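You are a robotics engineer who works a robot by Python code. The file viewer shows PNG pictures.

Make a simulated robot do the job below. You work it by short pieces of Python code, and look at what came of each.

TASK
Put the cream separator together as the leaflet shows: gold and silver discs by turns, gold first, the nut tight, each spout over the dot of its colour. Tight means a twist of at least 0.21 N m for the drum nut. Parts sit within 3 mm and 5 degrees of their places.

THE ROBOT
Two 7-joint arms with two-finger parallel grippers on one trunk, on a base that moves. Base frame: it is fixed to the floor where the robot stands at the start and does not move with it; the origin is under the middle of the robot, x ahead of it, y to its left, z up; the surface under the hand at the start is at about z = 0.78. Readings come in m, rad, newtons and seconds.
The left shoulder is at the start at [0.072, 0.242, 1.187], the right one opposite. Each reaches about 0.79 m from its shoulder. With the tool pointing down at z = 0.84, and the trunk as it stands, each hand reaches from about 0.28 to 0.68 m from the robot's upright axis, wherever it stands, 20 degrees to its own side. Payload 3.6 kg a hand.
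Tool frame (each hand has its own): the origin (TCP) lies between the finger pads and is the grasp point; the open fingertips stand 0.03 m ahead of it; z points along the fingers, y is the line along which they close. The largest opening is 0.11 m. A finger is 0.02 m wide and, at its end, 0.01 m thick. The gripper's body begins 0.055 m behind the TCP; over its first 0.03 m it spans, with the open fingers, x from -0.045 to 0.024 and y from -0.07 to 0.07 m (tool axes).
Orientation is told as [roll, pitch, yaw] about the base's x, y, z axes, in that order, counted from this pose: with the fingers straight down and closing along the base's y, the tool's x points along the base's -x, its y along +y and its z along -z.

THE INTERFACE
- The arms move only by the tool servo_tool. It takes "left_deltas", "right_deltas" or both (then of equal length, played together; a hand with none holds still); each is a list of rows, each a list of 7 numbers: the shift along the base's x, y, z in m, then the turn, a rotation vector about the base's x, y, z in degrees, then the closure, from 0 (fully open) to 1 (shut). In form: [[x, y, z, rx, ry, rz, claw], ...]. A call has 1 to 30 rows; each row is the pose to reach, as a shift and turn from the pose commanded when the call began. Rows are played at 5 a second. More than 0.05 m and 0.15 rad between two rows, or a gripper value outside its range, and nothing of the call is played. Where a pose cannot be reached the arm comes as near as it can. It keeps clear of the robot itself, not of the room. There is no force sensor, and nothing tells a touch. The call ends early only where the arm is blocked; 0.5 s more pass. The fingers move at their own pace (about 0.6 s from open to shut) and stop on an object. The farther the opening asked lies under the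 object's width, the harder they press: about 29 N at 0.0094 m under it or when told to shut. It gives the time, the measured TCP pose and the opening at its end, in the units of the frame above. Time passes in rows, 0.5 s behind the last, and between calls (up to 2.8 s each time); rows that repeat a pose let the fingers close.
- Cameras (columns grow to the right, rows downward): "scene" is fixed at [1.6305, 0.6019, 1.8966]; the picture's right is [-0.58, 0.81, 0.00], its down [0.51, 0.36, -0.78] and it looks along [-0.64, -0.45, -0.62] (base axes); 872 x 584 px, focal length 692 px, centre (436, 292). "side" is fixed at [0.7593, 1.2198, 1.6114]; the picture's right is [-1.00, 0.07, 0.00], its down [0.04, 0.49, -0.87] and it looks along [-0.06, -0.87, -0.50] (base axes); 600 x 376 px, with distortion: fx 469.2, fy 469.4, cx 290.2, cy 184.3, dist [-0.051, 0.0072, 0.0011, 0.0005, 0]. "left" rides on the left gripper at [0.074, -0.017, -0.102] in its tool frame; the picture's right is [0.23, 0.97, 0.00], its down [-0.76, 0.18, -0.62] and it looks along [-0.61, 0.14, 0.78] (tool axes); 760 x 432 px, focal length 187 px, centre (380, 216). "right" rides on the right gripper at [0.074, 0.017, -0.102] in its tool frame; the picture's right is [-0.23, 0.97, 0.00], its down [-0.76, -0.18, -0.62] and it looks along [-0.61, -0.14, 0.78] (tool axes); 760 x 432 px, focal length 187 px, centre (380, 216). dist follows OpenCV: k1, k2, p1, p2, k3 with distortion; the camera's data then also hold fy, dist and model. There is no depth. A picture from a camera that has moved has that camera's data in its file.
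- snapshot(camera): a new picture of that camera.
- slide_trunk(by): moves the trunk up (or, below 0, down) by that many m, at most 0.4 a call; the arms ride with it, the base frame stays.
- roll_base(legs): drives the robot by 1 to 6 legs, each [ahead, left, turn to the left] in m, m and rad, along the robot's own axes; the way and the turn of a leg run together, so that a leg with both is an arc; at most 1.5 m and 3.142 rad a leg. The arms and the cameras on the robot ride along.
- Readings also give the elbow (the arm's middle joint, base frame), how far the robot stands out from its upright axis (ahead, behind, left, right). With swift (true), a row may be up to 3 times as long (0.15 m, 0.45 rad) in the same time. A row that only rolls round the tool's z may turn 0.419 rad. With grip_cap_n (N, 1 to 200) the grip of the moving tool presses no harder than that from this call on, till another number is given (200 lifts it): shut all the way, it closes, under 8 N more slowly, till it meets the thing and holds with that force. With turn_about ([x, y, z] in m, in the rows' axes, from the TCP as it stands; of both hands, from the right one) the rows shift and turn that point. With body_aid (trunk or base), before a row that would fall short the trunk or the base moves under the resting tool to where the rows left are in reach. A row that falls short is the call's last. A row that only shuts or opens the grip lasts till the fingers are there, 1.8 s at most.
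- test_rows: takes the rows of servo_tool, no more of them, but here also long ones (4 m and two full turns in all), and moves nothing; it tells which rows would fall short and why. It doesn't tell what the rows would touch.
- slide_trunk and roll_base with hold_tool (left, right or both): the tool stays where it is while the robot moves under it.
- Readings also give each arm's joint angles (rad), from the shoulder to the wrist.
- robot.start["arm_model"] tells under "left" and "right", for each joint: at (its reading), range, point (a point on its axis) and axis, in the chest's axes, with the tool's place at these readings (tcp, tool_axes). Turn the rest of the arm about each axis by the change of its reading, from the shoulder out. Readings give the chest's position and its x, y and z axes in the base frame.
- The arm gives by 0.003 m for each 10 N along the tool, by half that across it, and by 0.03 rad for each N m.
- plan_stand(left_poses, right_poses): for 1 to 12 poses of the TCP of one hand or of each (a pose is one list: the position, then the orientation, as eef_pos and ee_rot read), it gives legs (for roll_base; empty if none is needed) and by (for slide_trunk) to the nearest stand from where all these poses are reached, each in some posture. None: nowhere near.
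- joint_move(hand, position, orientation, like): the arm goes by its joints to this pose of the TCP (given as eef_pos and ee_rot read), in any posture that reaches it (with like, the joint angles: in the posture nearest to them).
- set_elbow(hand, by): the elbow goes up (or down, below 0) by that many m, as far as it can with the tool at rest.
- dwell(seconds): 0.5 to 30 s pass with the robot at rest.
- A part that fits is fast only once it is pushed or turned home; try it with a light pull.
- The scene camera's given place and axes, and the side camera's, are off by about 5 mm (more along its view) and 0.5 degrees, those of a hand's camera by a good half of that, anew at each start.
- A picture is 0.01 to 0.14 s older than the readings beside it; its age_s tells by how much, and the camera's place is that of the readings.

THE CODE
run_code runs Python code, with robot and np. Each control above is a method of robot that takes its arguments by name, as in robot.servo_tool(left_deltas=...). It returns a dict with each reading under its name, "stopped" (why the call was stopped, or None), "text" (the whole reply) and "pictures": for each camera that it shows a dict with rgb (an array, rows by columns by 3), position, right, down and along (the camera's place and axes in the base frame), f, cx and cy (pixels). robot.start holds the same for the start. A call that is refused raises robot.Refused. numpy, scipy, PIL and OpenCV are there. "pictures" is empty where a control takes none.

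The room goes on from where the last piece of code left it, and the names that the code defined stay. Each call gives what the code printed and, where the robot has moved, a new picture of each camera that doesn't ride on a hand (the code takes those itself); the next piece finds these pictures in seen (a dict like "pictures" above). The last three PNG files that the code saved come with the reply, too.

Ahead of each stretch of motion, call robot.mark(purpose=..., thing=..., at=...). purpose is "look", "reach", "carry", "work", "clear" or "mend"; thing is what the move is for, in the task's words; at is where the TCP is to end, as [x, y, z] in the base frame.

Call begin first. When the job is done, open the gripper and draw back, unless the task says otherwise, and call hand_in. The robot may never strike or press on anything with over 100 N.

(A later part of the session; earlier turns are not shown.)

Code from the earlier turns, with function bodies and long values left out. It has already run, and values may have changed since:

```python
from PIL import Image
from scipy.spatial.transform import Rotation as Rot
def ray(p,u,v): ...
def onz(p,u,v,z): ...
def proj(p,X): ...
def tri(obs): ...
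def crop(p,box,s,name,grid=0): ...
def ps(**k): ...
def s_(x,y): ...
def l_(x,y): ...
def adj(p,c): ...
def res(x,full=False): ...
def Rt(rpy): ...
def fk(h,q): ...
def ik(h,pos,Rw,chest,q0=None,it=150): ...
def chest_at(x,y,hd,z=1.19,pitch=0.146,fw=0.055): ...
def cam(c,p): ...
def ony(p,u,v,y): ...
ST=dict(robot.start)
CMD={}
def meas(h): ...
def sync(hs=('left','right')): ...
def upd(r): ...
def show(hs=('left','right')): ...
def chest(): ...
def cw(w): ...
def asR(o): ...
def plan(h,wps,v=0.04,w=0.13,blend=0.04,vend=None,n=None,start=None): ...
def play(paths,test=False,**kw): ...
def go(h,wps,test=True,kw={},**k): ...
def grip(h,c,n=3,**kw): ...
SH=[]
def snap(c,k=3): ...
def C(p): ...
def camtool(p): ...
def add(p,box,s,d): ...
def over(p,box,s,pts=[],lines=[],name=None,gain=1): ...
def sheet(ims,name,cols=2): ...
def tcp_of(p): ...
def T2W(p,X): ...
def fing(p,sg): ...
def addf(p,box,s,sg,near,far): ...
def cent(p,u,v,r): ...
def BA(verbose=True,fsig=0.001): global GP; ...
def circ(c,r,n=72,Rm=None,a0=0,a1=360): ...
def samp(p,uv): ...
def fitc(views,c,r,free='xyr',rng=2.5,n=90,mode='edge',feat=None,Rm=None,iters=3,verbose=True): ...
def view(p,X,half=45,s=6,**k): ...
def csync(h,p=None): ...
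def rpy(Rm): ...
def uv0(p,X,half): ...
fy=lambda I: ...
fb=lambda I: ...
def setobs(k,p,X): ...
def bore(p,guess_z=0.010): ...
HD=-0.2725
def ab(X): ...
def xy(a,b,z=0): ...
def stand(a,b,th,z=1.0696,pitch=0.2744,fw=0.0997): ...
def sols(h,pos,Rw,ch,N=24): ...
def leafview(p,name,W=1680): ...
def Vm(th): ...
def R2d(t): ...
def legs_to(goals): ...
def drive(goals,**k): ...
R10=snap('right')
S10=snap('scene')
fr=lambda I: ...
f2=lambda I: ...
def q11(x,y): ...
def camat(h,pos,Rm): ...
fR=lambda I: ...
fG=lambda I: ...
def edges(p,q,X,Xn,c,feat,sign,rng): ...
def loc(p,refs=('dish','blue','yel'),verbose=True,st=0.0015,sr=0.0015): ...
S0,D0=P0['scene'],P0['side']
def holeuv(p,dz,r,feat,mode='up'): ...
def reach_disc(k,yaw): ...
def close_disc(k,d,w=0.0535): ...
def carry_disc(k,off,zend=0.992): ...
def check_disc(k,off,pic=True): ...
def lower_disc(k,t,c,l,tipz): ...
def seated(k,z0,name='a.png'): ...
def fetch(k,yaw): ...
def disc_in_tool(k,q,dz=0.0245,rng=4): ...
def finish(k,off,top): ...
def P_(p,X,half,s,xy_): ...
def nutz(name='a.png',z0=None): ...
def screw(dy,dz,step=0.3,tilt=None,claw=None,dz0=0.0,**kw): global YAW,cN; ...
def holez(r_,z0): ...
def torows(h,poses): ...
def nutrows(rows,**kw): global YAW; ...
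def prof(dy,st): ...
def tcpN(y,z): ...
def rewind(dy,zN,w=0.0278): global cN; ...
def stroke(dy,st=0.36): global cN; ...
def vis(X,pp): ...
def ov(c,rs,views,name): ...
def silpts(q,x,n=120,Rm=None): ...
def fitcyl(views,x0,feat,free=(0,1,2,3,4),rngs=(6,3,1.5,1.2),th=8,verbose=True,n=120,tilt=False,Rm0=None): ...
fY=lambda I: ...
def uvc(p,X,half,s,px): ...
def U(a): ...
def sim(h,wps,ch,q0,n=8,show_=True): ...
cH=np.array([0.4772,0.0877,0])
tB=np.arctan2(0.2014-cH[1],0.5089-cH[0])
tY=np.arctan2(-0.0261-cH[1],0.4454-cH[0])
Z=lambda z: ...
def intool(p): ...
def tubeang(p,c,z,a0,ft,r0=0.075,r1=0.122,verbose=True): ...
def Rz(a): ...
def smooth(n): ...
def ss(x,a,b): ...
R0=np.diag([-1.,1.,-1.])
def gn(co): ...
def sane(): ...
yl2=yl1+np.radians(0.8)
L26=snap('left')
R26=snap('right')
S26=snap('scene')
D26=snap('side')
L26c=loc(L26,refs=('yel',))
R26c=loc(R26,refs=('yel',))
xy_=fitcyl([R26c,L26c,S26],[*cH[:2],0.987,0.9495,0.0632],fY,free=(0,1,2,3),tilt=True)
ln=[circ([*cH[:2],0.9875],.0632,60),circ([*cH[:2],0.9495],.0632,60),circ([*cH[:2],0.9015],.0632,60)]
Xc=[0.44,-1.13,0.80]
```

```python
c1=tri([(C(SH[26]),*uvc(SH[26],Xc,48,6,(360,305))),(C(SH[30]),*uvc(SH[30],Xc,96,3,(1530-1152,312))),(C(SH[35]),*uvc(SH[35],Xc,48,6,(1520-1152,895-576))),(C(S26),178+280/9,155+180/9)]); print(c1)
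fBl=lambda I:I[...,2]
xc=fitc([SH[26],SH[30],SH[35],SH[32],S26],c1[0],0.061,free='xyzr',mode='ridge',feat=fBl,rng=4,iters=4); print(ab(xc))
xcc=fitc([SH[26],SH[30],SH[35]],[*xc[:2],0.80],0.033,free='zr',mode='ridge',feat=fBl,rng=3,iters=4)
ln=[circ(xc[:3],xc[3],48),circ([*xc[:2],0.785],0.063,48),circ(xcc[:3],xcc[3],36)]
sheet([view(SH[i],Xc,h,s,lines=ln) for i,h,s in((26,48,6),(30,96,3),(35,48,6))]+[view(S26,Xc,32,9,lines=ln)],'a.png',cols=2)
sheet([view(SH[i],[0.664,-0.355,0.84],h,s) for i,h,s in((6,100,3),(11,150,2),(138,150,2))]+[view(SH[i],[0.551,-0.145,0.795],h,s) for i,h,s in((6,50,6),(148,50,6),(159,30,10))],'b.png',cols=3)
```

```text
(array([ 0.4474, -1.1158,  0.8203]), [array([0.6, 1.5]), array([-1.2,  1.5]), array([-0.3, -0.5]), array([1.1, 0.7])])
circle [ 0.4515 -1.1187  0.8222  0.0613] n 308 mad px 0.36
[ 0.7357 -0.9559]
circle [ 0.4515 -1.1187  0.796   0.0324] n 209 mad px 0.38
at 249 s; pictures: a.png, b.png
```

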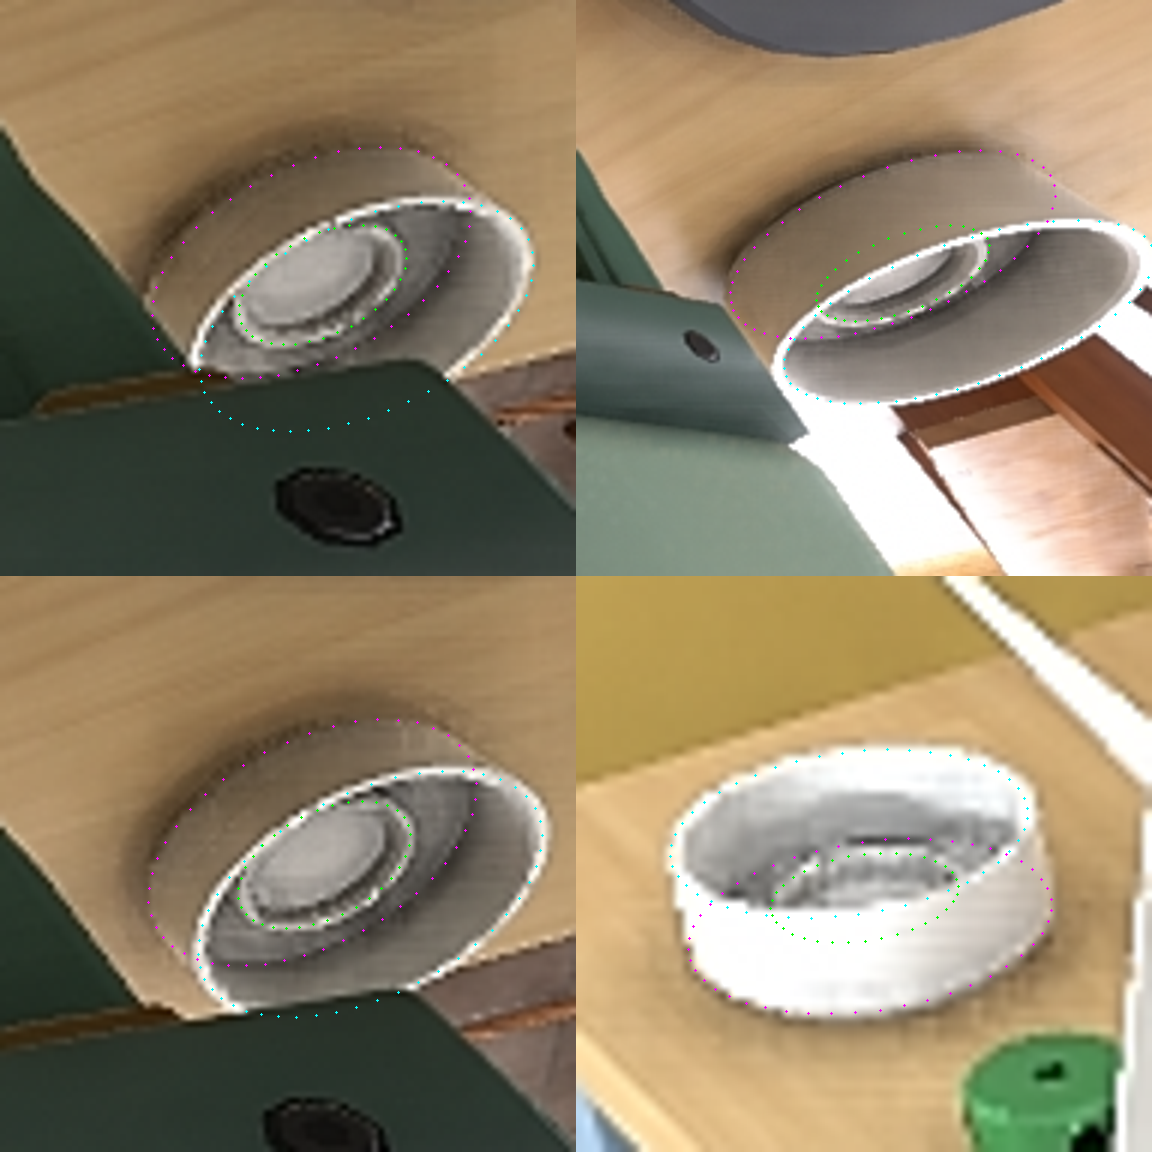

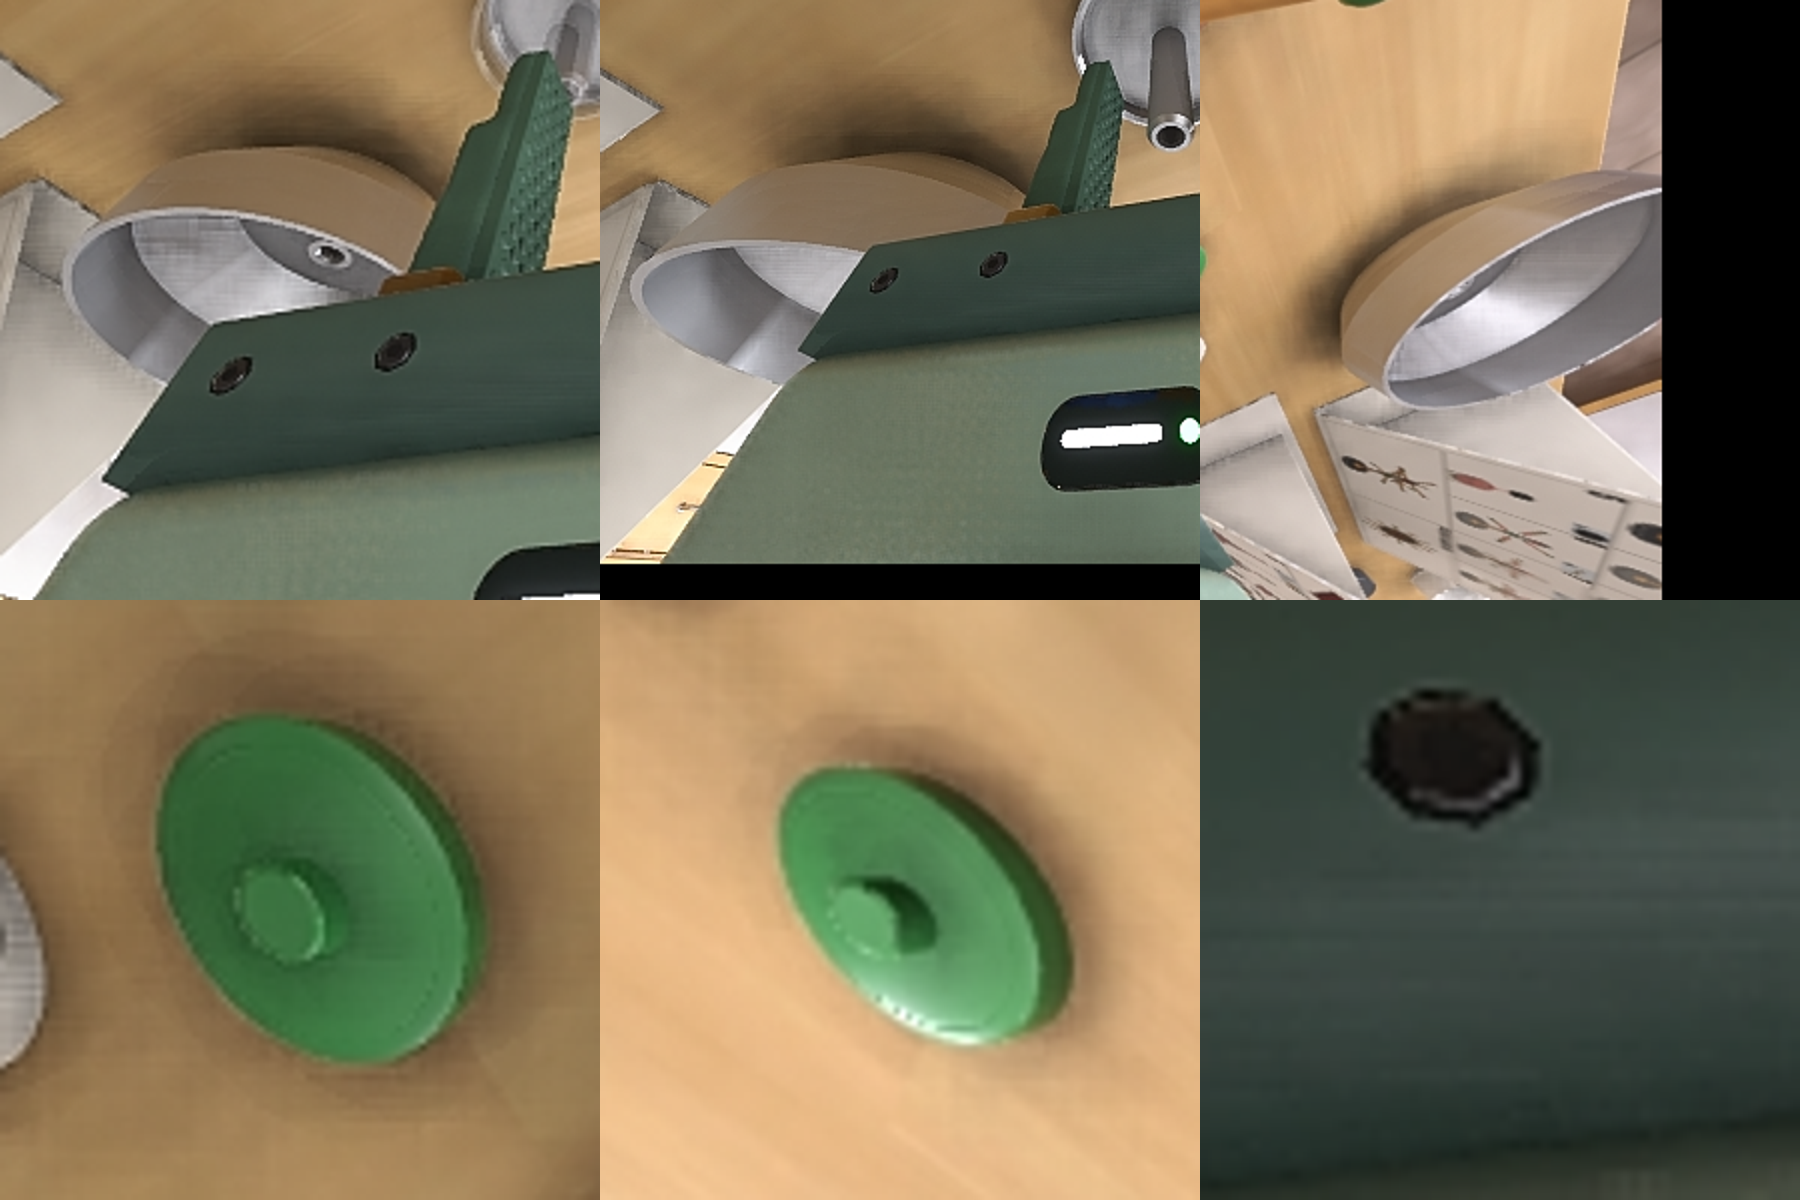

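```python
fGr=lambda I:I[...,1]-I[...,0]
V=[SH[6],loc(SH[148],refs=('yel',),verbose=False),loc(SH[138],refs=('yel','blue'),verbose=False),S26]
xf=fitcyl(V,[0.551,-0.145,0.79,0.779,0.027],fGr,rngs=(5,3,1.5,1.2))
kf=fitc(V[:3],[*xf[:2],0.803],0.0065,free='xyzr',mode='edge',rng=2.5)
ln=[circ(xf[:3],xf[4],48),circ([*xf[:2],xf[3]],xf[4],48),circ(kf[:3],kf[3],24),circ([*kf[:2],0.794],kf[3],24)]
cbw=tri([(C(S26),298+(1125-752)/8,252+258/8),(C(D26),245+(1040-752)/8,130+(805-640)/8)]); print(cbw)
xw=fitc([SH[6],SH[11],V[2],S26,D26],cbw[0],0.088,free='xyzr',mode='ridge',rng=5,iters=4); print(ab(xw))
lw=[circ(xw[:3],xw[3],60),circ([*xw[:2],xw[2]-0.032],xw[3]+0.002,60),circ([*xw[:2],0.79],0.055,60),circ([*xw[:2],0.797],0.011,24)]
sheet([view(p,[0.551,-0.145,0.795],h,s,lines=ln) for p,h,s in((V[0],42,7),(V[1],37,8),(V[2],33,9))]+[view(p,[0.664,-0.355,0.83],h,s,lines=lw) for p,h,s in((SH[6],100,3),(S26,50,6),(D26,37,8))],'a.png',cols=3)
```

```text
cyl [ 0.5524 -0.1442  0.7941  0.7818  0.0256  0.      0.    ] [(122, 0.21), (121, 0.2), (122, 0.3), (117, 0.3)]
circle [ 0.5527 -0.1449  0.8067  0.0065] n 226 mad px 0.33
(array([ 0.6655, -0.3524,  0.8612]), [array([-0. ,  0.3]), array([ 0.1, -0.2])])
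circle [ 0.6653 -0.3575  0.8626  0.0902] n 297 mad px 0.58
[ 0.7369 -0.1653]
at 249 s; pictures: a.png
```

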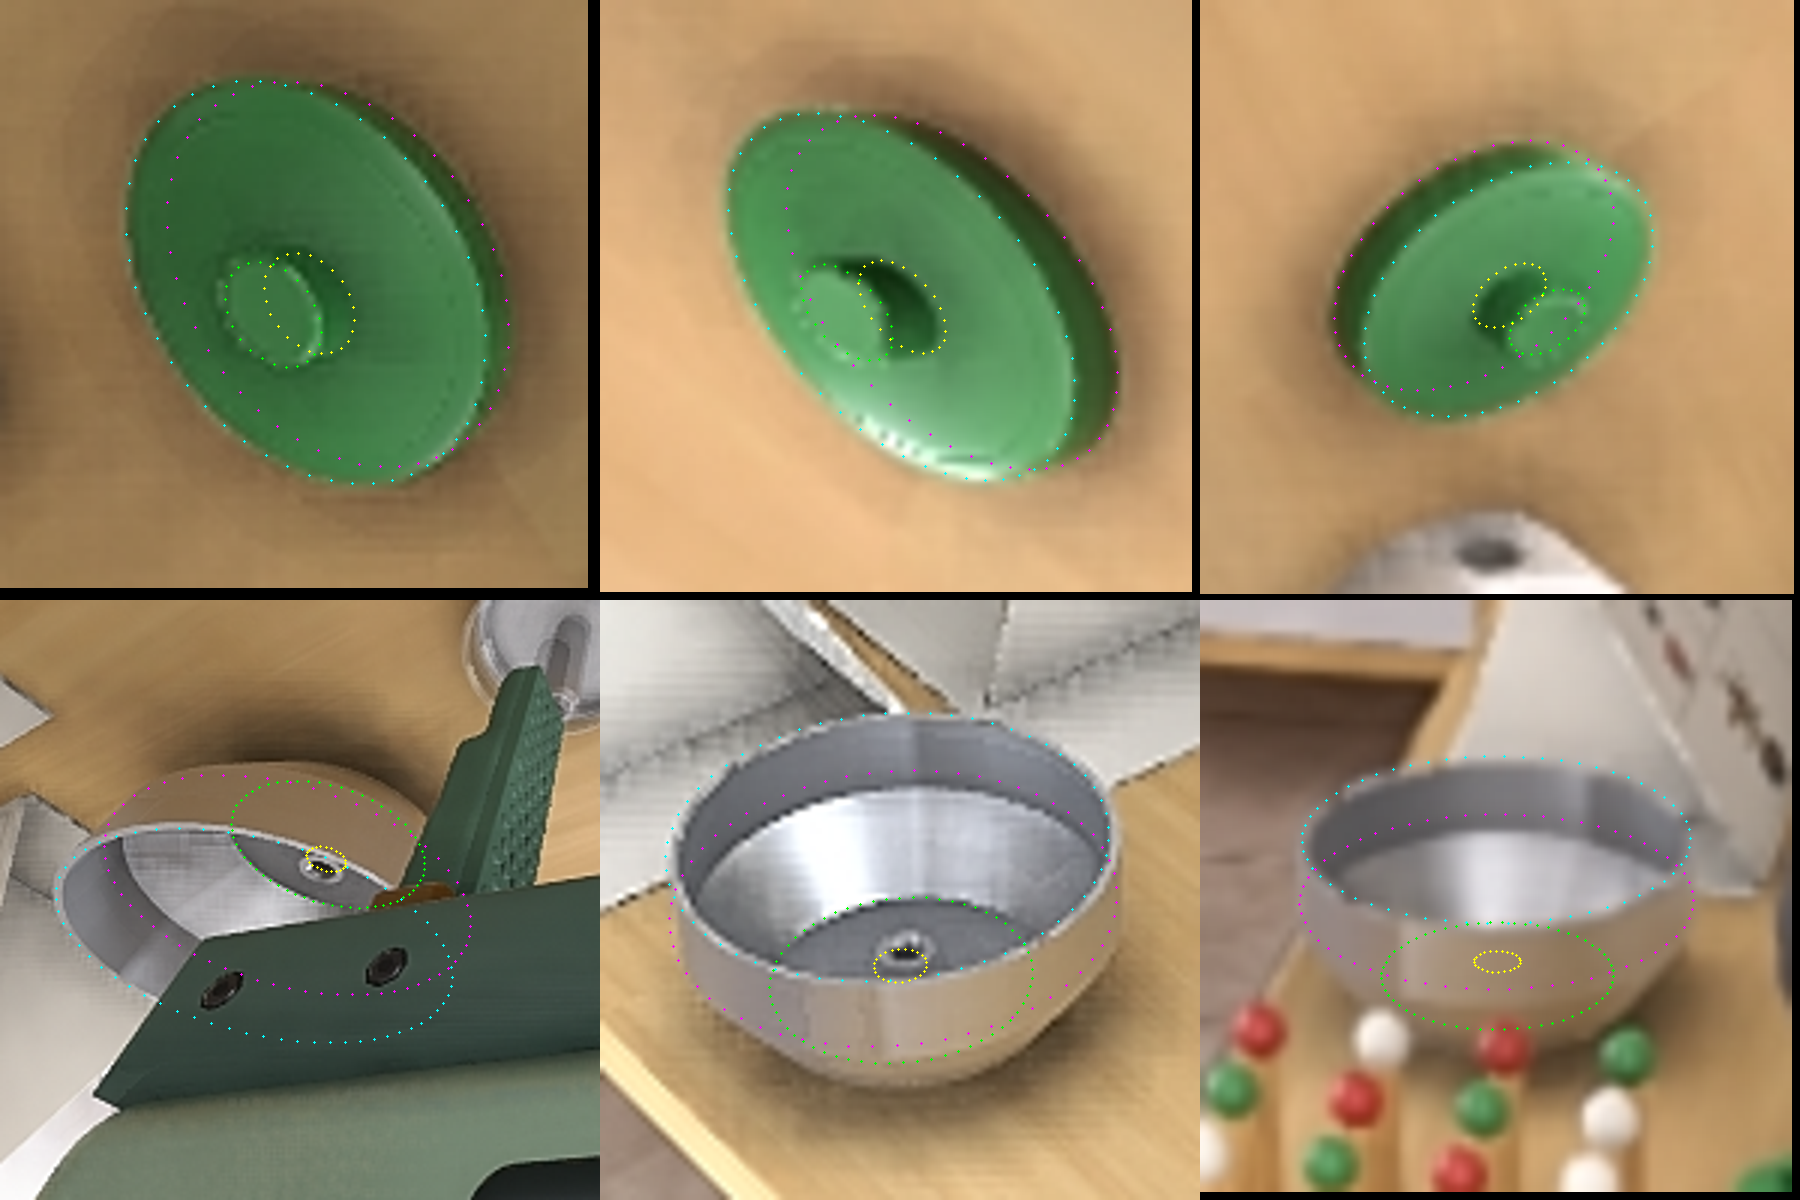

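```python
sheet([Image.fromarray(S10['rgb']),Image.fromarray(S0['rgb'])],'a.png',cols=2)
sheet([crop(S26,(200,110,440,310),4,'t.png'),crop(D26,(265,50,385,180),6,'t.png')],'b.png')
crop(D0,(240,30,440,200),6,'c.png')
print(robot.start['stands out'], ST['stands out'])
```

```text
[0.472, 0.285, 0.544, 0.444] [0.456, 0.304, 0.296, 0.598]
at 249 s; pictures: t.png, b.png, c.png
```

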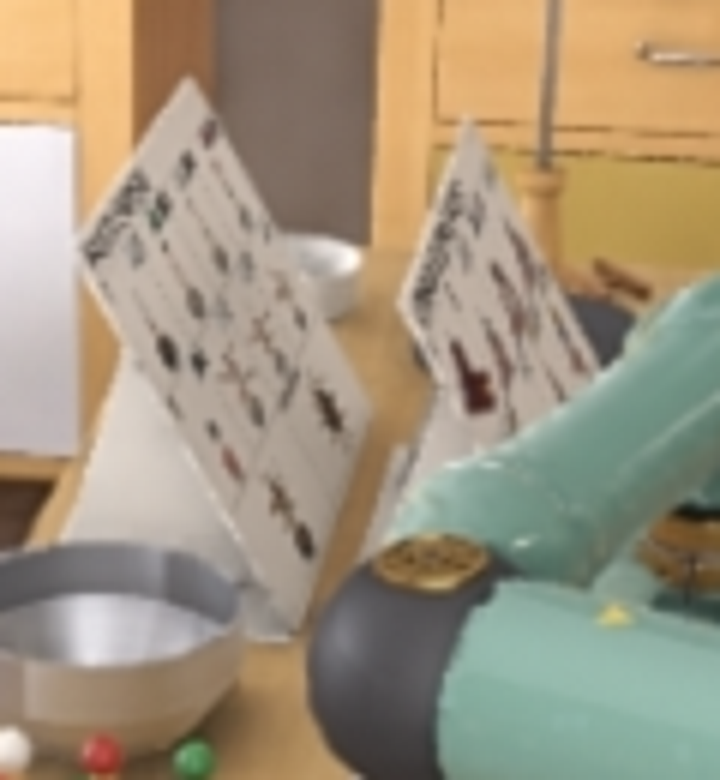

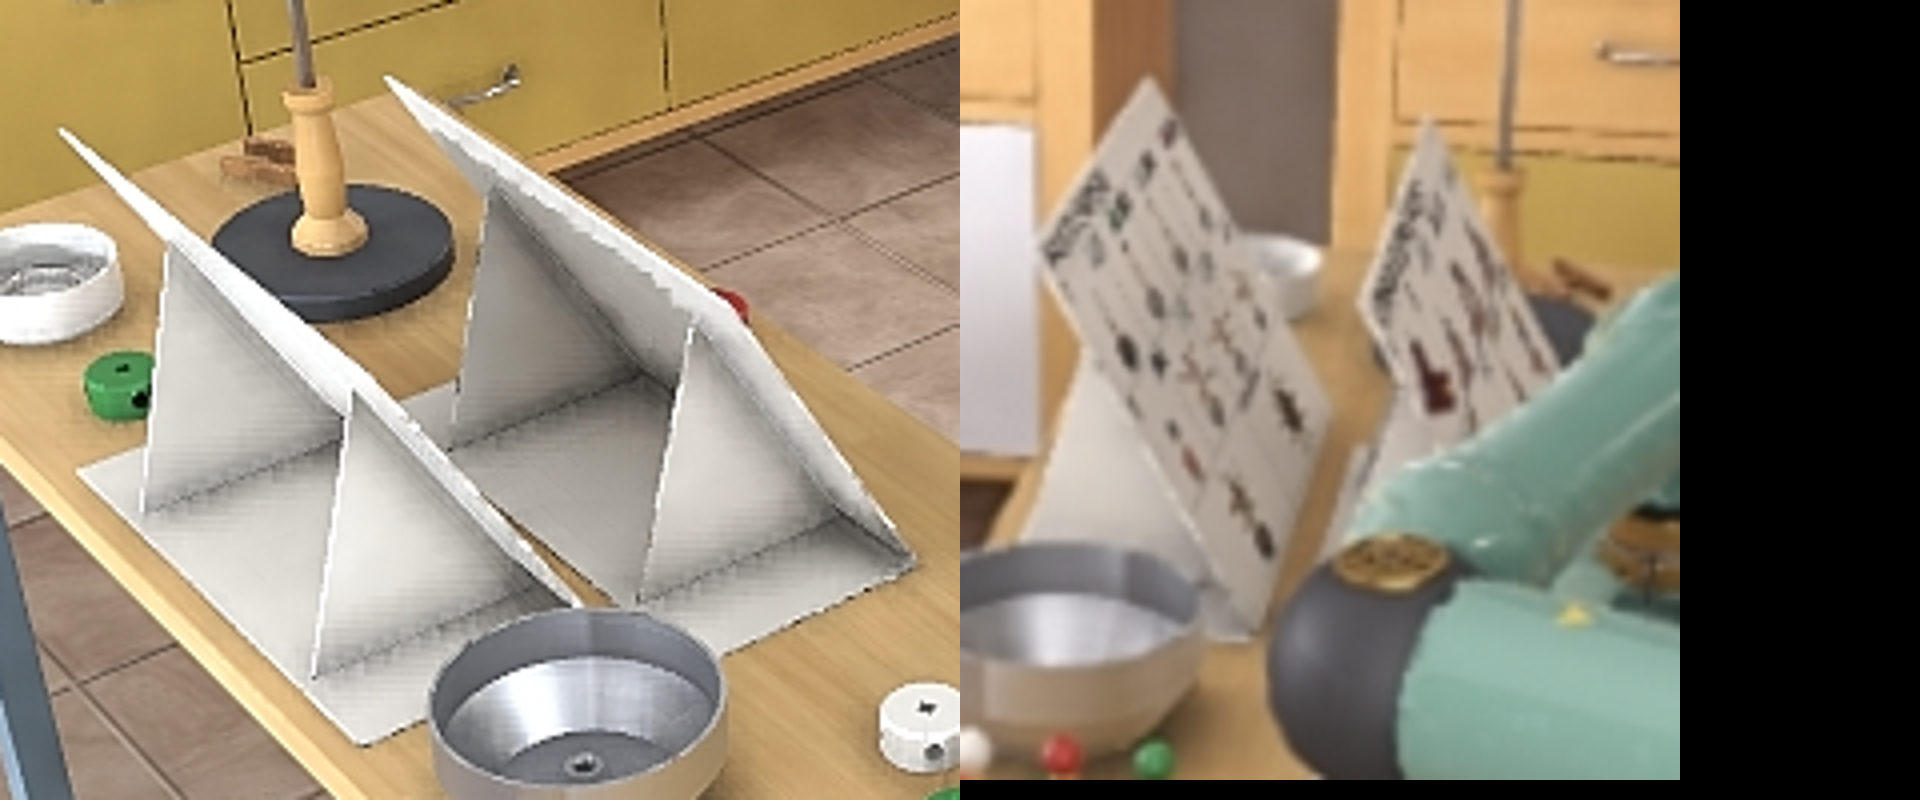

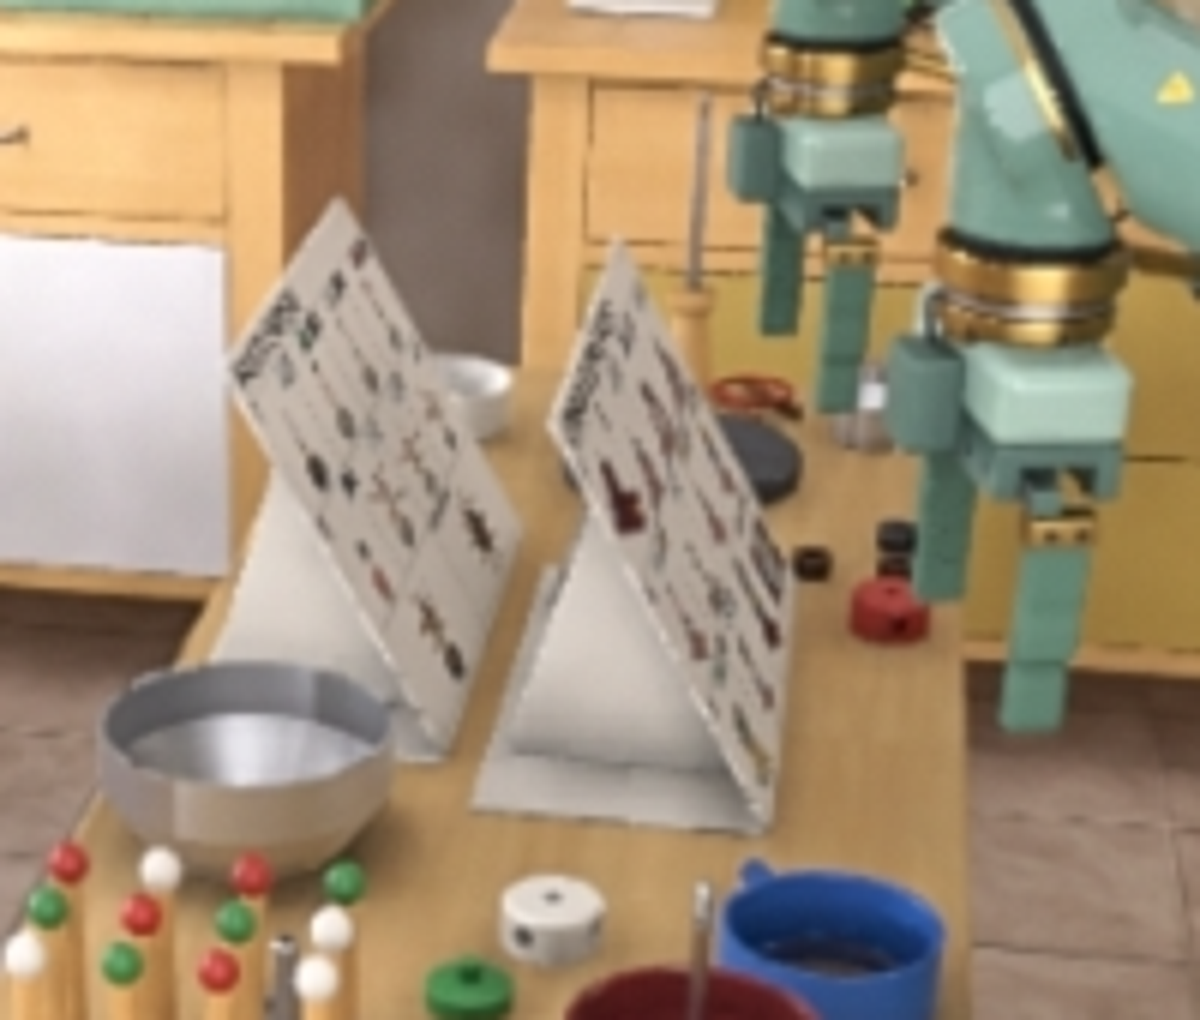

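```python
def t2(s,d): 
    X=tri([(C(S26),200+s[0]/4,110+s[1]/4),(C(D0),240+d[0]/6,30+d[1]/6)]); print(ab(X[0]).round(3),X[0].round(3),X[1]); return X[0]
LF=[t2((60,128),(340,195)),t2((355,362),(228,368)),t2((386,76),(618,237)),t2((700,288),(550,425)),t2((915,565),(768,832))]
print(ab(onz(C(D0),240+445/6,30+762/6,0.78)),ab(onz(C(S26),200+360/4,110+745/4,0.78)))
# base and table leg
sheet([crop(S10,(200,0,620,330),2,'t.png'),crop(S0,(480,300,872,584),2,'t.png'),crop(R26,(330,100,470,260),4,'t.png'),crop(SH[26],(270,0,450,120),5,'t.png')],'a.png')
```

```text
[ 0.78  -0.716] [ 0.559 -0.899  1.042] [array([-0. ,  0.4]), array([ 0.1, -0.2])]
[ 0.778 -0.315] [ 0.665 -0.513  1.039] [array([-0. ,  1.5]), array([ 0.4, -0.9])]
[ 0.562 -0.651] [ 0.366 -0.778  1.041] [array([-0. ,  0.5]), array([ 0.1, -0.3])]
[ 0.564 -0.26 ] [ 0.474 -0.402  1.037] [array([-0.1,  2.2]), array([ 0.7, -1.4])]
[ 0.413 -0.233] [ 0.335 -0.336  0.781] [array([ 0., -0.]), array([-0.,  0.])]
[ 0.6295 -0.2934] [ 0.8204 -0.2993]
at 249 s; pictures: t.png, a.png
```

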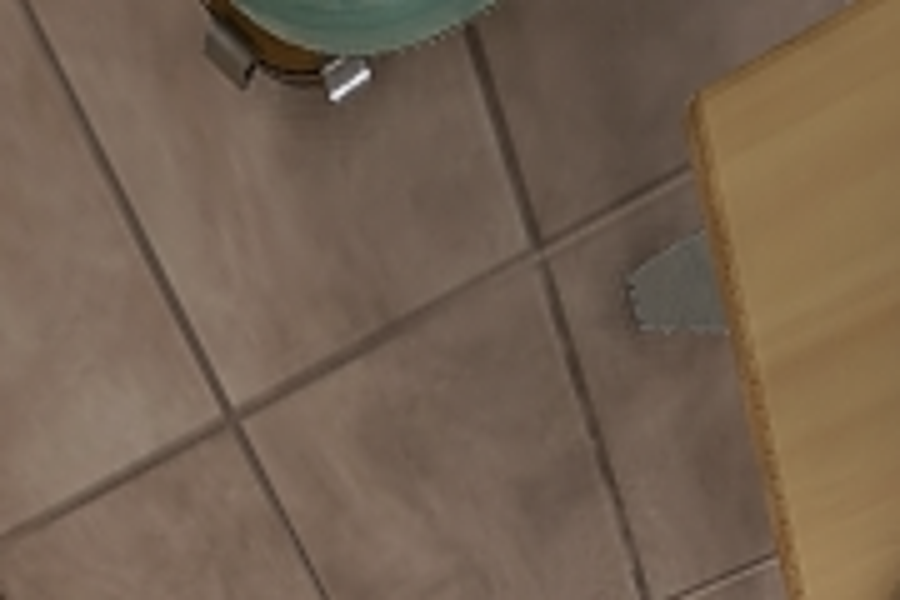

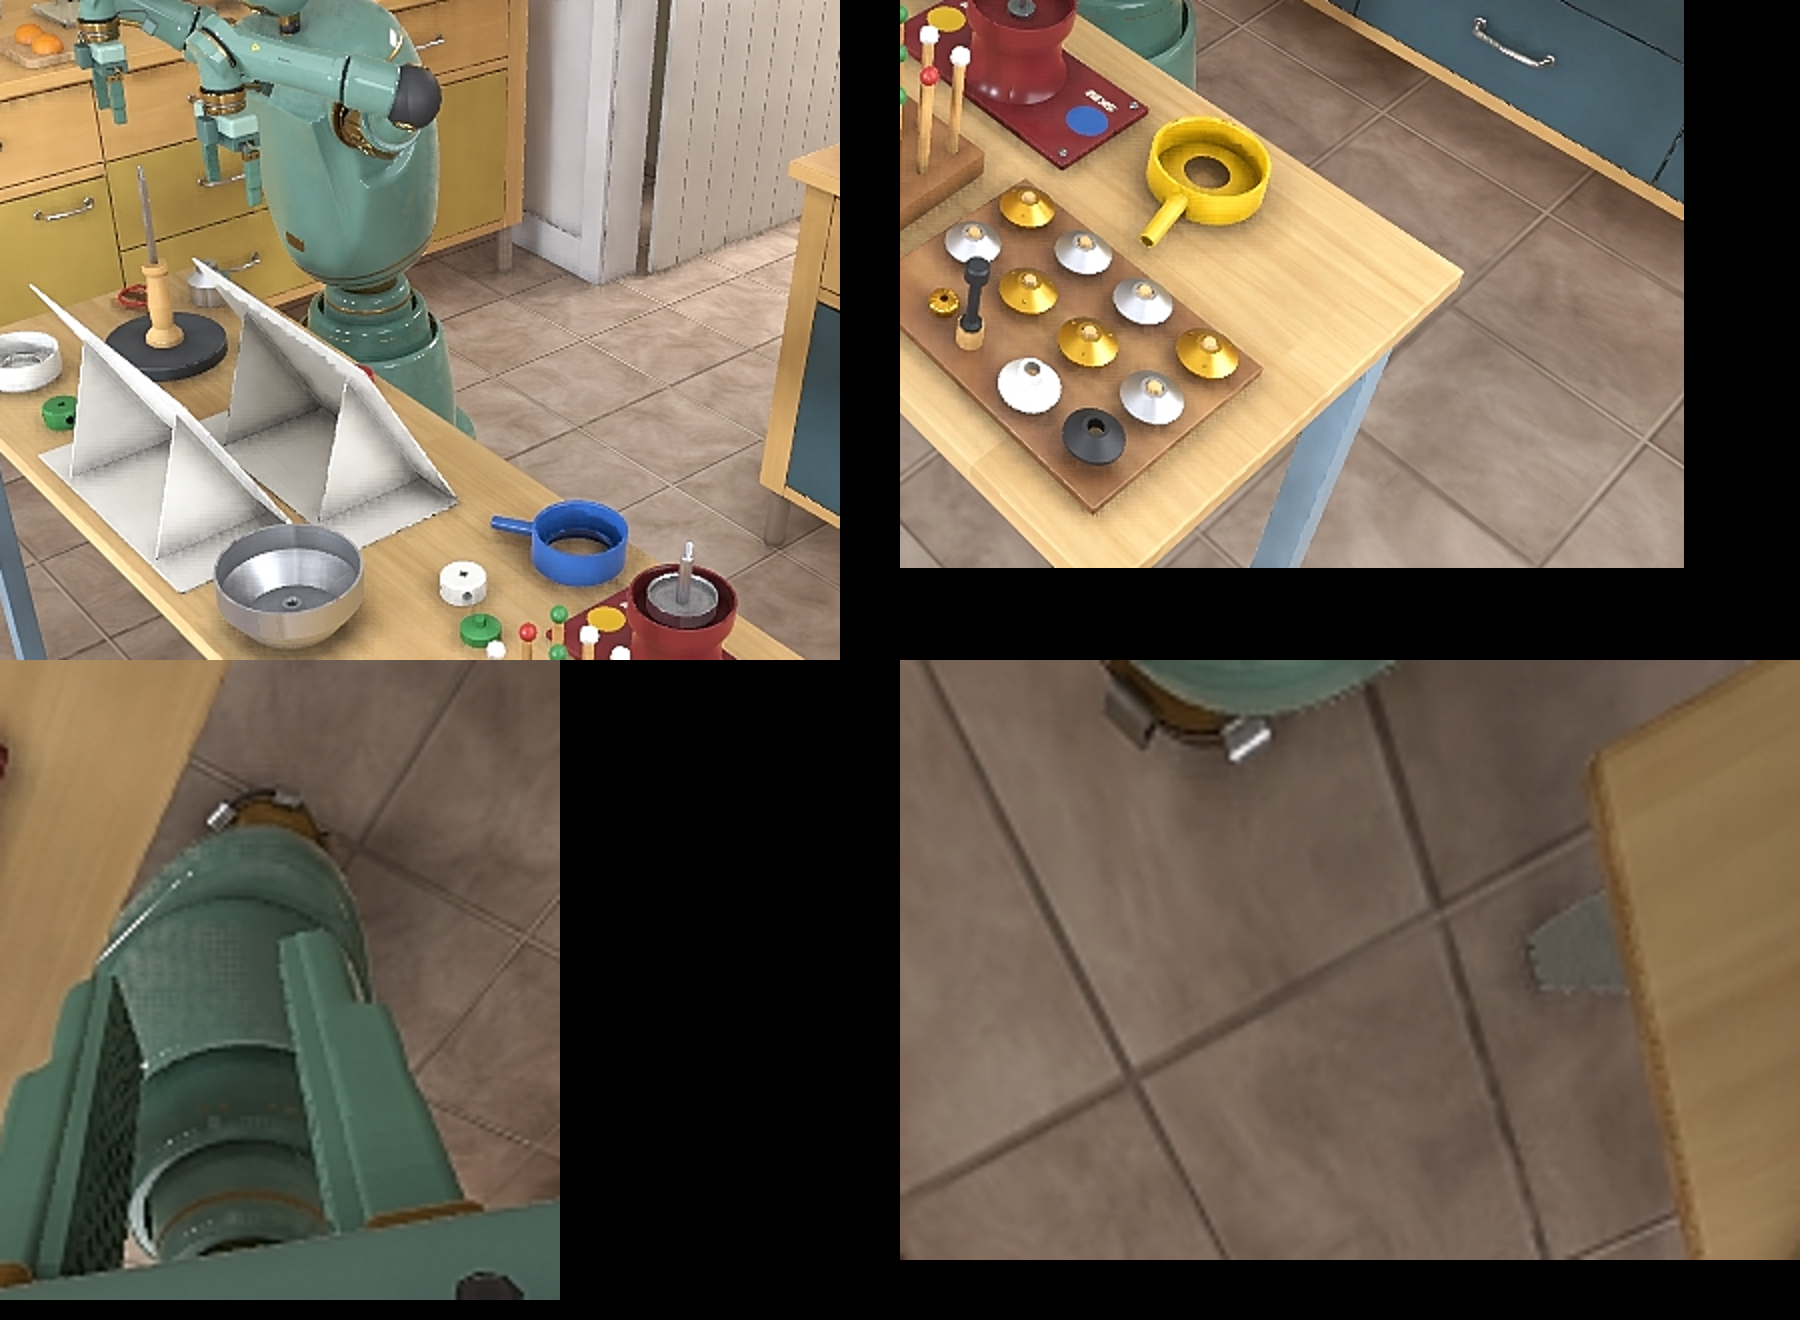

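```python
bx=np.array(ST['robot x, y, heading'])
for px in ((215,820),(290,798),(325,835)):
    W=onz(C(R26),330+px[0]/4,100+(px[1]-660)/4,0.07); d=R2d(-bx[2])@(W[:2]-bx[:2]); print('wheel',d.round(3),np.linalg.norm(d).round(3))
for px in ((628,290),(638,330)): print('leg',ab(onz(C(SH[26]),270+px[0]/5,px[1]/5,0.0)))
def chs(a,b,th,z=1.188):
    f=(z-1.0696)/(1.188-1.0696); return stand(a,b,th,z=z,pitch=0.2744+(0.147-0.2744)*f,fw=0.0997+(0.056-0.0997)*f)
cC=np.array([0.4515,-1.1187,0]); cW=np.array([0.6653,-0.3565,0]); cF=np.array([0.5525,-0.1445,0]); 
qR=ST['right_joint angles']; qL=ST['left_joint angles']
def rel(P_,old=(0.037,0.4216,-0.33),new=None):
    d=R2d(-(HD+old[2]))@(np.array(P_[:2])-xy(*old[:2])[:2]); return np.r_[xy(*new[:2])[:2]+R2d(HD+new[2])@d,P_[2]]
for stn in ((0.03,-0.80,0),(0.03,-0.72,0),(0.03,-0.75,-0.2),(0.03,-0.85,0.1)):
    ch=chs(*stn); print(stn)
    p_r=rel([0.28,-0.06,1.06],new=stn); yr=1.98+stn[2]+0.33; print(' right at',ab(p_r))
    for psi in (HD+np.pi/2,HD+np.pi/2-0.4):
        g=cC+0.06*U(psi+np.pi/2)
        sim('right',[(p_r,yr),(g+Z(0.9),psi),(g+Z(0.831),psi)],ch,qR)
```

```text
wheel [ 0.176 -0.143] 0.227
wheel [ 0.124 -0.237] 0.267
wheel [ 0.051 -0.239] 0.245
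leg [ 0.3227 -1.1126]
leg [ 0.3549 -1.1133]
(0.03, -0.8, 0)
 right at [ 0.3963 -1.1013]
   [ 1.58  1.24 -1.17  2.28 -2.24  2.27  0.79] 0.0 [-0.13 -1.34  1.18]
   [ 1.43  0.16 -1.18  0.69 -2.62  1.89  1.44] 0.0001 [ 0.11 -1.13  1.11]
   [ 1.35  0.03 -1.13  0.39 -2.61  1.67  1.4 ] 0.0002 [ 0.11 -1.09  1.09]
   [ 1.58  1.24 -1.17  2.28 -2.24  2.27  0.79] 0.0 [-0.13 -1.34  1.18]
   [ 1.43  0.05 -1.1   0.55 -2.71  1.89  1.8 ] 0.0001 [ 0.12 -1.1   1.11]
   [ 1.39 -0.1  -1.03  0.19 -2.67  1.61  1.77] 0.0046 [ 0.12 -1.06  1.1 ]
(0.03, -0.72, 0)
 right at [ 0.3963 -1.0213]
   [ 1.58  1.24 -1.17  2.28 -2.24  2.27  0.79] 0.0 [-0.11 -1.26  1.18]
   [ 1.41  0.33 -1.18  0.77 -2.58  1.89  1.35] 0.0001 [ 0.1  -1.11  1.11]
   [ 1.33  0.23 -1.14  0.54 -2.57  1.7   1.32] 0.0001 [ 0.11 -1.08  1.08]
   [ 1.58  1.24 -1.17  2.28 -2.24  2.27  0.79] 0.0 [-0.11 -1.26  1.18]
   [ 1.41  0.25 -1.11  0.7  -2.67  1.91  1.73] 0.0002 [ 0.12 -1.09  1.1 ]
   [ 1.34  0.13 -1.06  0.42 -2.65  1.69  1.7 ] 0.0002 [ 0.12 -1.05  1.08]
(0.03, -0.75, -0.2)
 right at [ 0.329  -1.1181]
   [ 1.58  1.24 -1.17  2.28 -2.24  2.27  0.79] 0.0 [-0.23 -1.29  1.18]
   [ 1.52 -0.19 -1.17  0.19 -2.56  1.71  1.22] 0.0223 [ 0.09 -1.04  1.14]
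   [ 1.41 -0.23 -0.85  0.1  -2.84  1.54  1.23] 0.0355 [ 0.08 -1.05  1.09]
   [ 1.58  1.24 -1.17  2.28 -2.24  2.27  0.79] 0.0 [-0.23 -1.29  1.18]
   [ 1.47 -0.2  -0.93  0.29 -2.85  1.77  1.65] 0.029 [ 0.09 -1.02  1.15]
   [ 1.35 -0.19 -0.9   0.29 -2.86  1.62  1.71] 0.0413 [ 0.09 -1.02  1.11]
(0.03, -0.85, 0.1)
 right at [ 0.4245 -1.1132]
   [ 1.58  1.24 -1.17  2.28 -2.24  2.27  0.79] 0.0 [-0.09 -1.38  1.18]
   [ 1.39  0.26 -1.17  0.86 -2.64  1.94  1.58] 0.0 [ 0.11 -1.18  1.1 ]
   [ 1.29  0.18 -1.13  0.68 -2.65  1.76  1.57] 0.0002 [ 0.11 -1.16  1.07]
   [ 1.58  1.24 -1.17  2.28 -2.24  2.27  0.79] 0.0 [-0.09 -1.38  1.18]
   [ 1.39  0.16 -1.1   0.75 -2.73  1.95  1.94] 0.0001 [ 0.12 -1.15  1.1 ]
   [ 1.31  0.06 -1.05  0.52 -2.73  1.74  1.93] 0.0002 [ 0.12 -1.12  1.07]
at 249 s; pictures: none, as the robot has not moved
```

```python
def Rtp(psi,tilt):  # yaw psi, fingers leaning forward (towards -x of tool) by tilt
    return Rz(psi)@Rot.from_euler('y',-tilt).as_matrix()@R0
def simR(h,wps,ch,q0,n=8):
    from scipy.spatial.transform import Slerp
    q=np.array(q0); prev=wps[0]; q,e,el=ik(h,prev[0],prev[1],ch,q); print('  ',np.round(q,2),round(e,4),np.round(ab(el),2),el[2].round(2))
    for w in wps[1:]:
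        sl=Slerp([0,1],Rot.from_matrix([prev[1],w[1]])); worst=0
        for t in np.linspace(0,1,n+1)[1:]:
            q,e,el=ik(h,np.array(prev[0])*(1-t)+np.array(w[0])*t,sl(t).as_matrix(),ch,q); worst=max(worst,e)
        print('  ',np.round(q,2),round(worst,4),np.round(ab(el),2),el[2].round(2)); prev=w
    return q
PL=np.array([0.8548,0.2463,0]); Y=lambda a:Rt([0,0,a])
print(Rtp(HD,0.5)[:,2])
for stn in ((0.04,0.22,0),(0.04,0.17,0),(0.04,0.24,0.1)):
    ch=chs(*stn); print(stn,'right')
    pw=HD+np.pi/2-0.1; gW=cW+0.0885*U(pw+np.pi/2); pw2=pw+0.6; gW2=cH+0.0885*U(pw2+np.pi/2)
    simR('right',[(cH+0.06*U(HD+np.pi+0.5)+Z(1.04),Y(HD+np.pi/2+0.5)),(cF+Z(0.828),Y(pw)),(cH+Z(1.05),Y(pw)),(gW+Z(0.92),Y(pw)),(gW+Z(0.865),Y(pw)),(gW+Z(0.95),Y(pw)),(gW2+Z(1.14),Y(pw2))],ch,qR)
    print(' left')
    for tl in (0.35,0.6):
        simR('left',[(xy(stn[0]+0.36,stn[1]+0.22,1.08),Y(HD+0.3)),(PL+Z(0.91),Rtp(HD,tl)),(PL+Z(0.96),Rtp(HD,tl)),(cH+Z(1.25),Rtp(HD-0.6,tl)),(cH+Z(1.15),Rtp(HD-0.6,tl))],ch,robot.start['left_joint angles'])
```

```text
[ 0.4617 -0.129  -0.8776]
(0.04, 0.22, 0) right
   [ 1.52  0.3  -1.23  2.14 -2.53  2.45  1.92] 0.0001 [ 0.42 -0.09] 1.14
   [ 1.1   0.58 -1.15  1.46 -2.69  1.89  1.83] 0.0002 [ 0.35 -0.17] 1.04
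   [ 1.52  0.2  -1.19  1.88 -2.68  2.54  2.28] 0.0001 [ 0.42 -0.06] 1.14
   [ 1.38  0.69 -1.16  1.   -2.52  1.94  1.29] 0.0002 [ 0.36 -0.2 ] 1.11
   [ 1.29  0.64 -1.12  0.91 -2.52  1.81  1.31] 0.0002 [ 0.36 -0.19] 1.09
   [ 1.45  0.71 -1.18  1.02 -2.53  2.01  1.27] 0.0002 [ 0.36 -0.2 ] 1.13
   [ 1.73  0.27 -1.06  2.13 -2.38  2.65  1.89] 0.0001 [ 0.42 -0.08] 1.2
 left
   [ 2.29  0.98 -1.9   2.31  2.47 -1.79  2.12] 0.0 [0.29 0.71] 1.28
   [ 1.57  0.34 -1.64  0.69  1.79 -1.25  0.75] 0.0002 [0.42 0.54] 1.14
   [ 1.66  0.38 -1.63  0.76  1.83 -1.36  0.81] 0.0002 [0.42 0.55] 1.17
   [ 2.38  0.32 -1.49  1.8   2.53 -1.79  1.5 ] 0.0002 [0.35 0.53] 1.38
   [ 2.21  0.34 -1.57  2.02  2.23 -1.63  1.59] 0.0 [0.38 0.54] 1.33
   [ 2.29  0.98 -1.9   2.31  2.47 -1.79  2.12] 0.0 [0.29 0.71] 1.28
   [ 1.56  0.51 -1.7   1.06  1.4  -0.98  1.02] 0.0002 [0.4  0.59] 1.14
   [ 1.65  0.55 -1.69  1.12  1.48 -1.09  1.04] 0.0001 [0.4 0.6] 1.16
   [ 2.38  0.41 -1.46  2.01  2.22 -1.6   1.57] 0.0002 [0.35 0.56] 1.37
   [ 2.21  0.42 -1.58  2.21  1.9  -1.49  1.72] 0.0 [0.38 0.56] 1.32
(0.04, 0.17, 0) right
   [ 1.53  0.14 -1.26  2.   -2.57  2.45  1.95] 0.0 [ 0.42 -0.09] 1.14
   [ 1.12  0.47 -1.17  1.43 -2.73  1.92  1.89] 0.0002 [ 0.36 -0.19] 1.03
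   [ 1.53  0.04 -1.21  1.74 -2.71  2.53  2.3 ] 0.0001 [ 0.42 -0.06] 1.14
   [ 1.37  0.64 -1.16  1.08 -2.56  1.97  1.4 ] 0.0002 [ 0.37 -0.24] 1.11
   [ 1.28  0.59 -1.13  0.99 -2.56  1.84  1.42] 0.0002 [ 0.37 -0.22] 1.08
   [ 1.43  0.65 -1.18  1.1  -2.56  2.04  1.38] 0.0002 [ 0.37 -0.24] 1.12
   [ 1.74  0.12 -1.1   2.01 -2.43  2.64  1.92] 0.0001 [ 0.43 -0.08] 1.21
 left
   [ 2.29  0.98 -1.9   2.31  2.47 -1.79  2.12] 0.0 [0.29 0.66] 1.28
   [ 1.57  0.41 -1.63  0.65  1.82 -1.24  0.62] 0.0002 [0.41 0.51] 1.14
   [ 1.65  0.45 -1.62  0.73  1.86 -1.35  0.69] 0.0002 [0.41 0.52] 1.17
   [ 2.4   0.48 -1.51  1.91  2.56 -1.79  1.45] 0.0002 [0.34 0.53] 1.37
   [ 2.21  0.51 -1.58  2.13  2.25 -1.63  1.53] 0.0 [0.37 0.54] 1.32
   [ 2.29  0.98 -1.9   2.31  2.47 -1.79  2.12] 0.0 [0.29 0.66] 1.28
   [ 1.55  0.6  -1.69  1.04  1.46 -0.94  0.87] 0.0002 [0.39 0.56] 1.14
   [ 1.64  0.63 -1.67  1.1   1.52 -1.05  0.9 ] 0.0001 [0.38 0.57] 1.16
   [ 2.39  0.58 -1.47  2.1   2.26 -1.6   1.5 ] 0.0002 [0.33 0.56] 1.36
   [ 2.21  0.6  -1.58  2.31  1.92 -1.48  1.64] 0.0 [0.36 0.56] 1.31
(0.04, 0.24, 0.1) right
   [ 1.49  0.48 -1.18  2.28 -2.5   2.47  1.97] 0.0001 [ 0.43 -0.08] 1.13
   [ 1.02  0.79 -1.09  1.58 -2.63  1.86  1.87] 0.0001 [ 0.35 -0.18] 1.04
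   [ 1.5   0.39 -1.15  2.03 -2.64  2.56  2.34] 0.0001 [ 0.44 -0.06] 1.13
   [ 1.31  0.9  -1.11  1.12 -2.48  1.93  1.3 ] 0.0002 [ 0.36 -0.2 ] 1.11
   [ 1.21  0.85 -1.07  1.04 -2.46  1.8   1.32] 0.0002 [ 0.36 -0.19] 1.09
   [ 1.38  0.92 -1.13  1.14 -2.49  2.01  1.27] 0.0 [ 0.36 -0.2 ] 1.13
   [ 1.71  0.44 -0.99  2.26 -2.33  2.69  1.94] 0.0002 [ 0.44 -0.07] 1.2
 left
   [ 2.23  0.83 -1.85  2.21  2.45 -1.76  2.05] 0.0 [0.27 0.72] 1.29
   [ 1.55 -0.04 -1.55  0.19  1.81 -1.25  0.5 ] 0.0056 [0.4  0.48] 1.14
   [ 1.63 -0.04 -1.52  0.19  1.83 -1.36  0.53] 0.0048 [0.4  0.48] 1.16
   [ 2.3   0.14 -1.4   1.66  2.49 -1.85  1.49] 0.0002 [0.35 0.53] 1.36
   [ 2.12  0.16 -1.48  1.87  2.21 -1.7   1.57] 0.0 [0.37 0.54] 1.31
   [ 2.23  0.83 -1.85  2.21  2.45 -1.76  2.05] 0.0 [0.27 0.72] 1.29
   [ 1.54  0.27 -1.65  0.84  1.43 -0.99  0.92] 0.0002 [0.39 0.57] 1.13
   [ 1.62  0.3  -1.63  0.92  1.49 -1.1   0.95] 0.0002 [0.39 0.58] 1.15
   [ 2.32  0.24 -1.41  1.88  2.18 -1.61  1.53] 0.0002 [0.34 0.56] 1.36
   [ 2.15  0.24 -1.53  2.08  1.88 -1.5   1.67] 0.0 [0.37 0.56] 1.32
at 249 s; pictures: none, as the robot has not moved
```

```python
sane()
def rob(f,l,z):
    b=ST['robot x, y, heading']; return np.r_[np.array(b[:2])+R2d(b[2])@[f,l],z]
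hd=ST['robot x, y, heading'][2]
p0,Ro=CMD['left']; p0=p0.copy()
pl=[(p0,Ro,cw(0.015))]*2+[(p0+Z(0.015),Ro,cw(0.015))]+plan('left',[(p0+Z(0.06),yl2+0.1,cw(0.015)),(rob(0.38,0.23,1.10),hd+3.0,cw(0.04))],start=(p0+Z(0.015),Ro,cw(0.015)),blend=0.02,v=0.04,w=0.14)
pr=plan('right',[(rob(0.35,-0.28,1.09),hd+1.6,cw(0.03))],n=len(pl))
print(len(pl),[x[0].round(3) for x in pl[:7]])
assert len(pl)<20 and play({'left':pl,'right':pr},test=True)
robot.mark(purpose='clear',thing='yellow spout',at=[float(x) for x in pl[-1][0]]); play({'left':pl,'right':pr}); show()
print(np.round(legs_to([(0.035,-0.80,0.15)]),3))
```

```text
15 [array([0.424, 0.116, 0.994]), array([0.424, 0.116, 0.994]), array([0.424, 0.116, 1.01 ]), array([0.424, 0.116, 1.026]), array([0.43 , 0.124, 1.054]), array([0.447, 0.151, 1.061]), array([0.466, 0.178, 1.066])]
test: every row is in reach
left [0.5916, 0.3705, 1.0999] [0.0, -0.003, 2.396] w 0.0401 err mm [-0.6  0.8 -0.1] q [2.133, 1.004, -1.679, 2.208, 2.56, -2.005, -1.421]
right [0.2777, -0.033, 1.0912] [-0.006, -0.002, 0.998] w 0.0297 err mm [-0.6  0.3  1.2] q [1.536, 1.162, -0.995, 2.327, -2.295, 2.466, 1.768]
[[ 0.109 -1.228  0.48 ]]
at 253 s; pictures: scene, side
```

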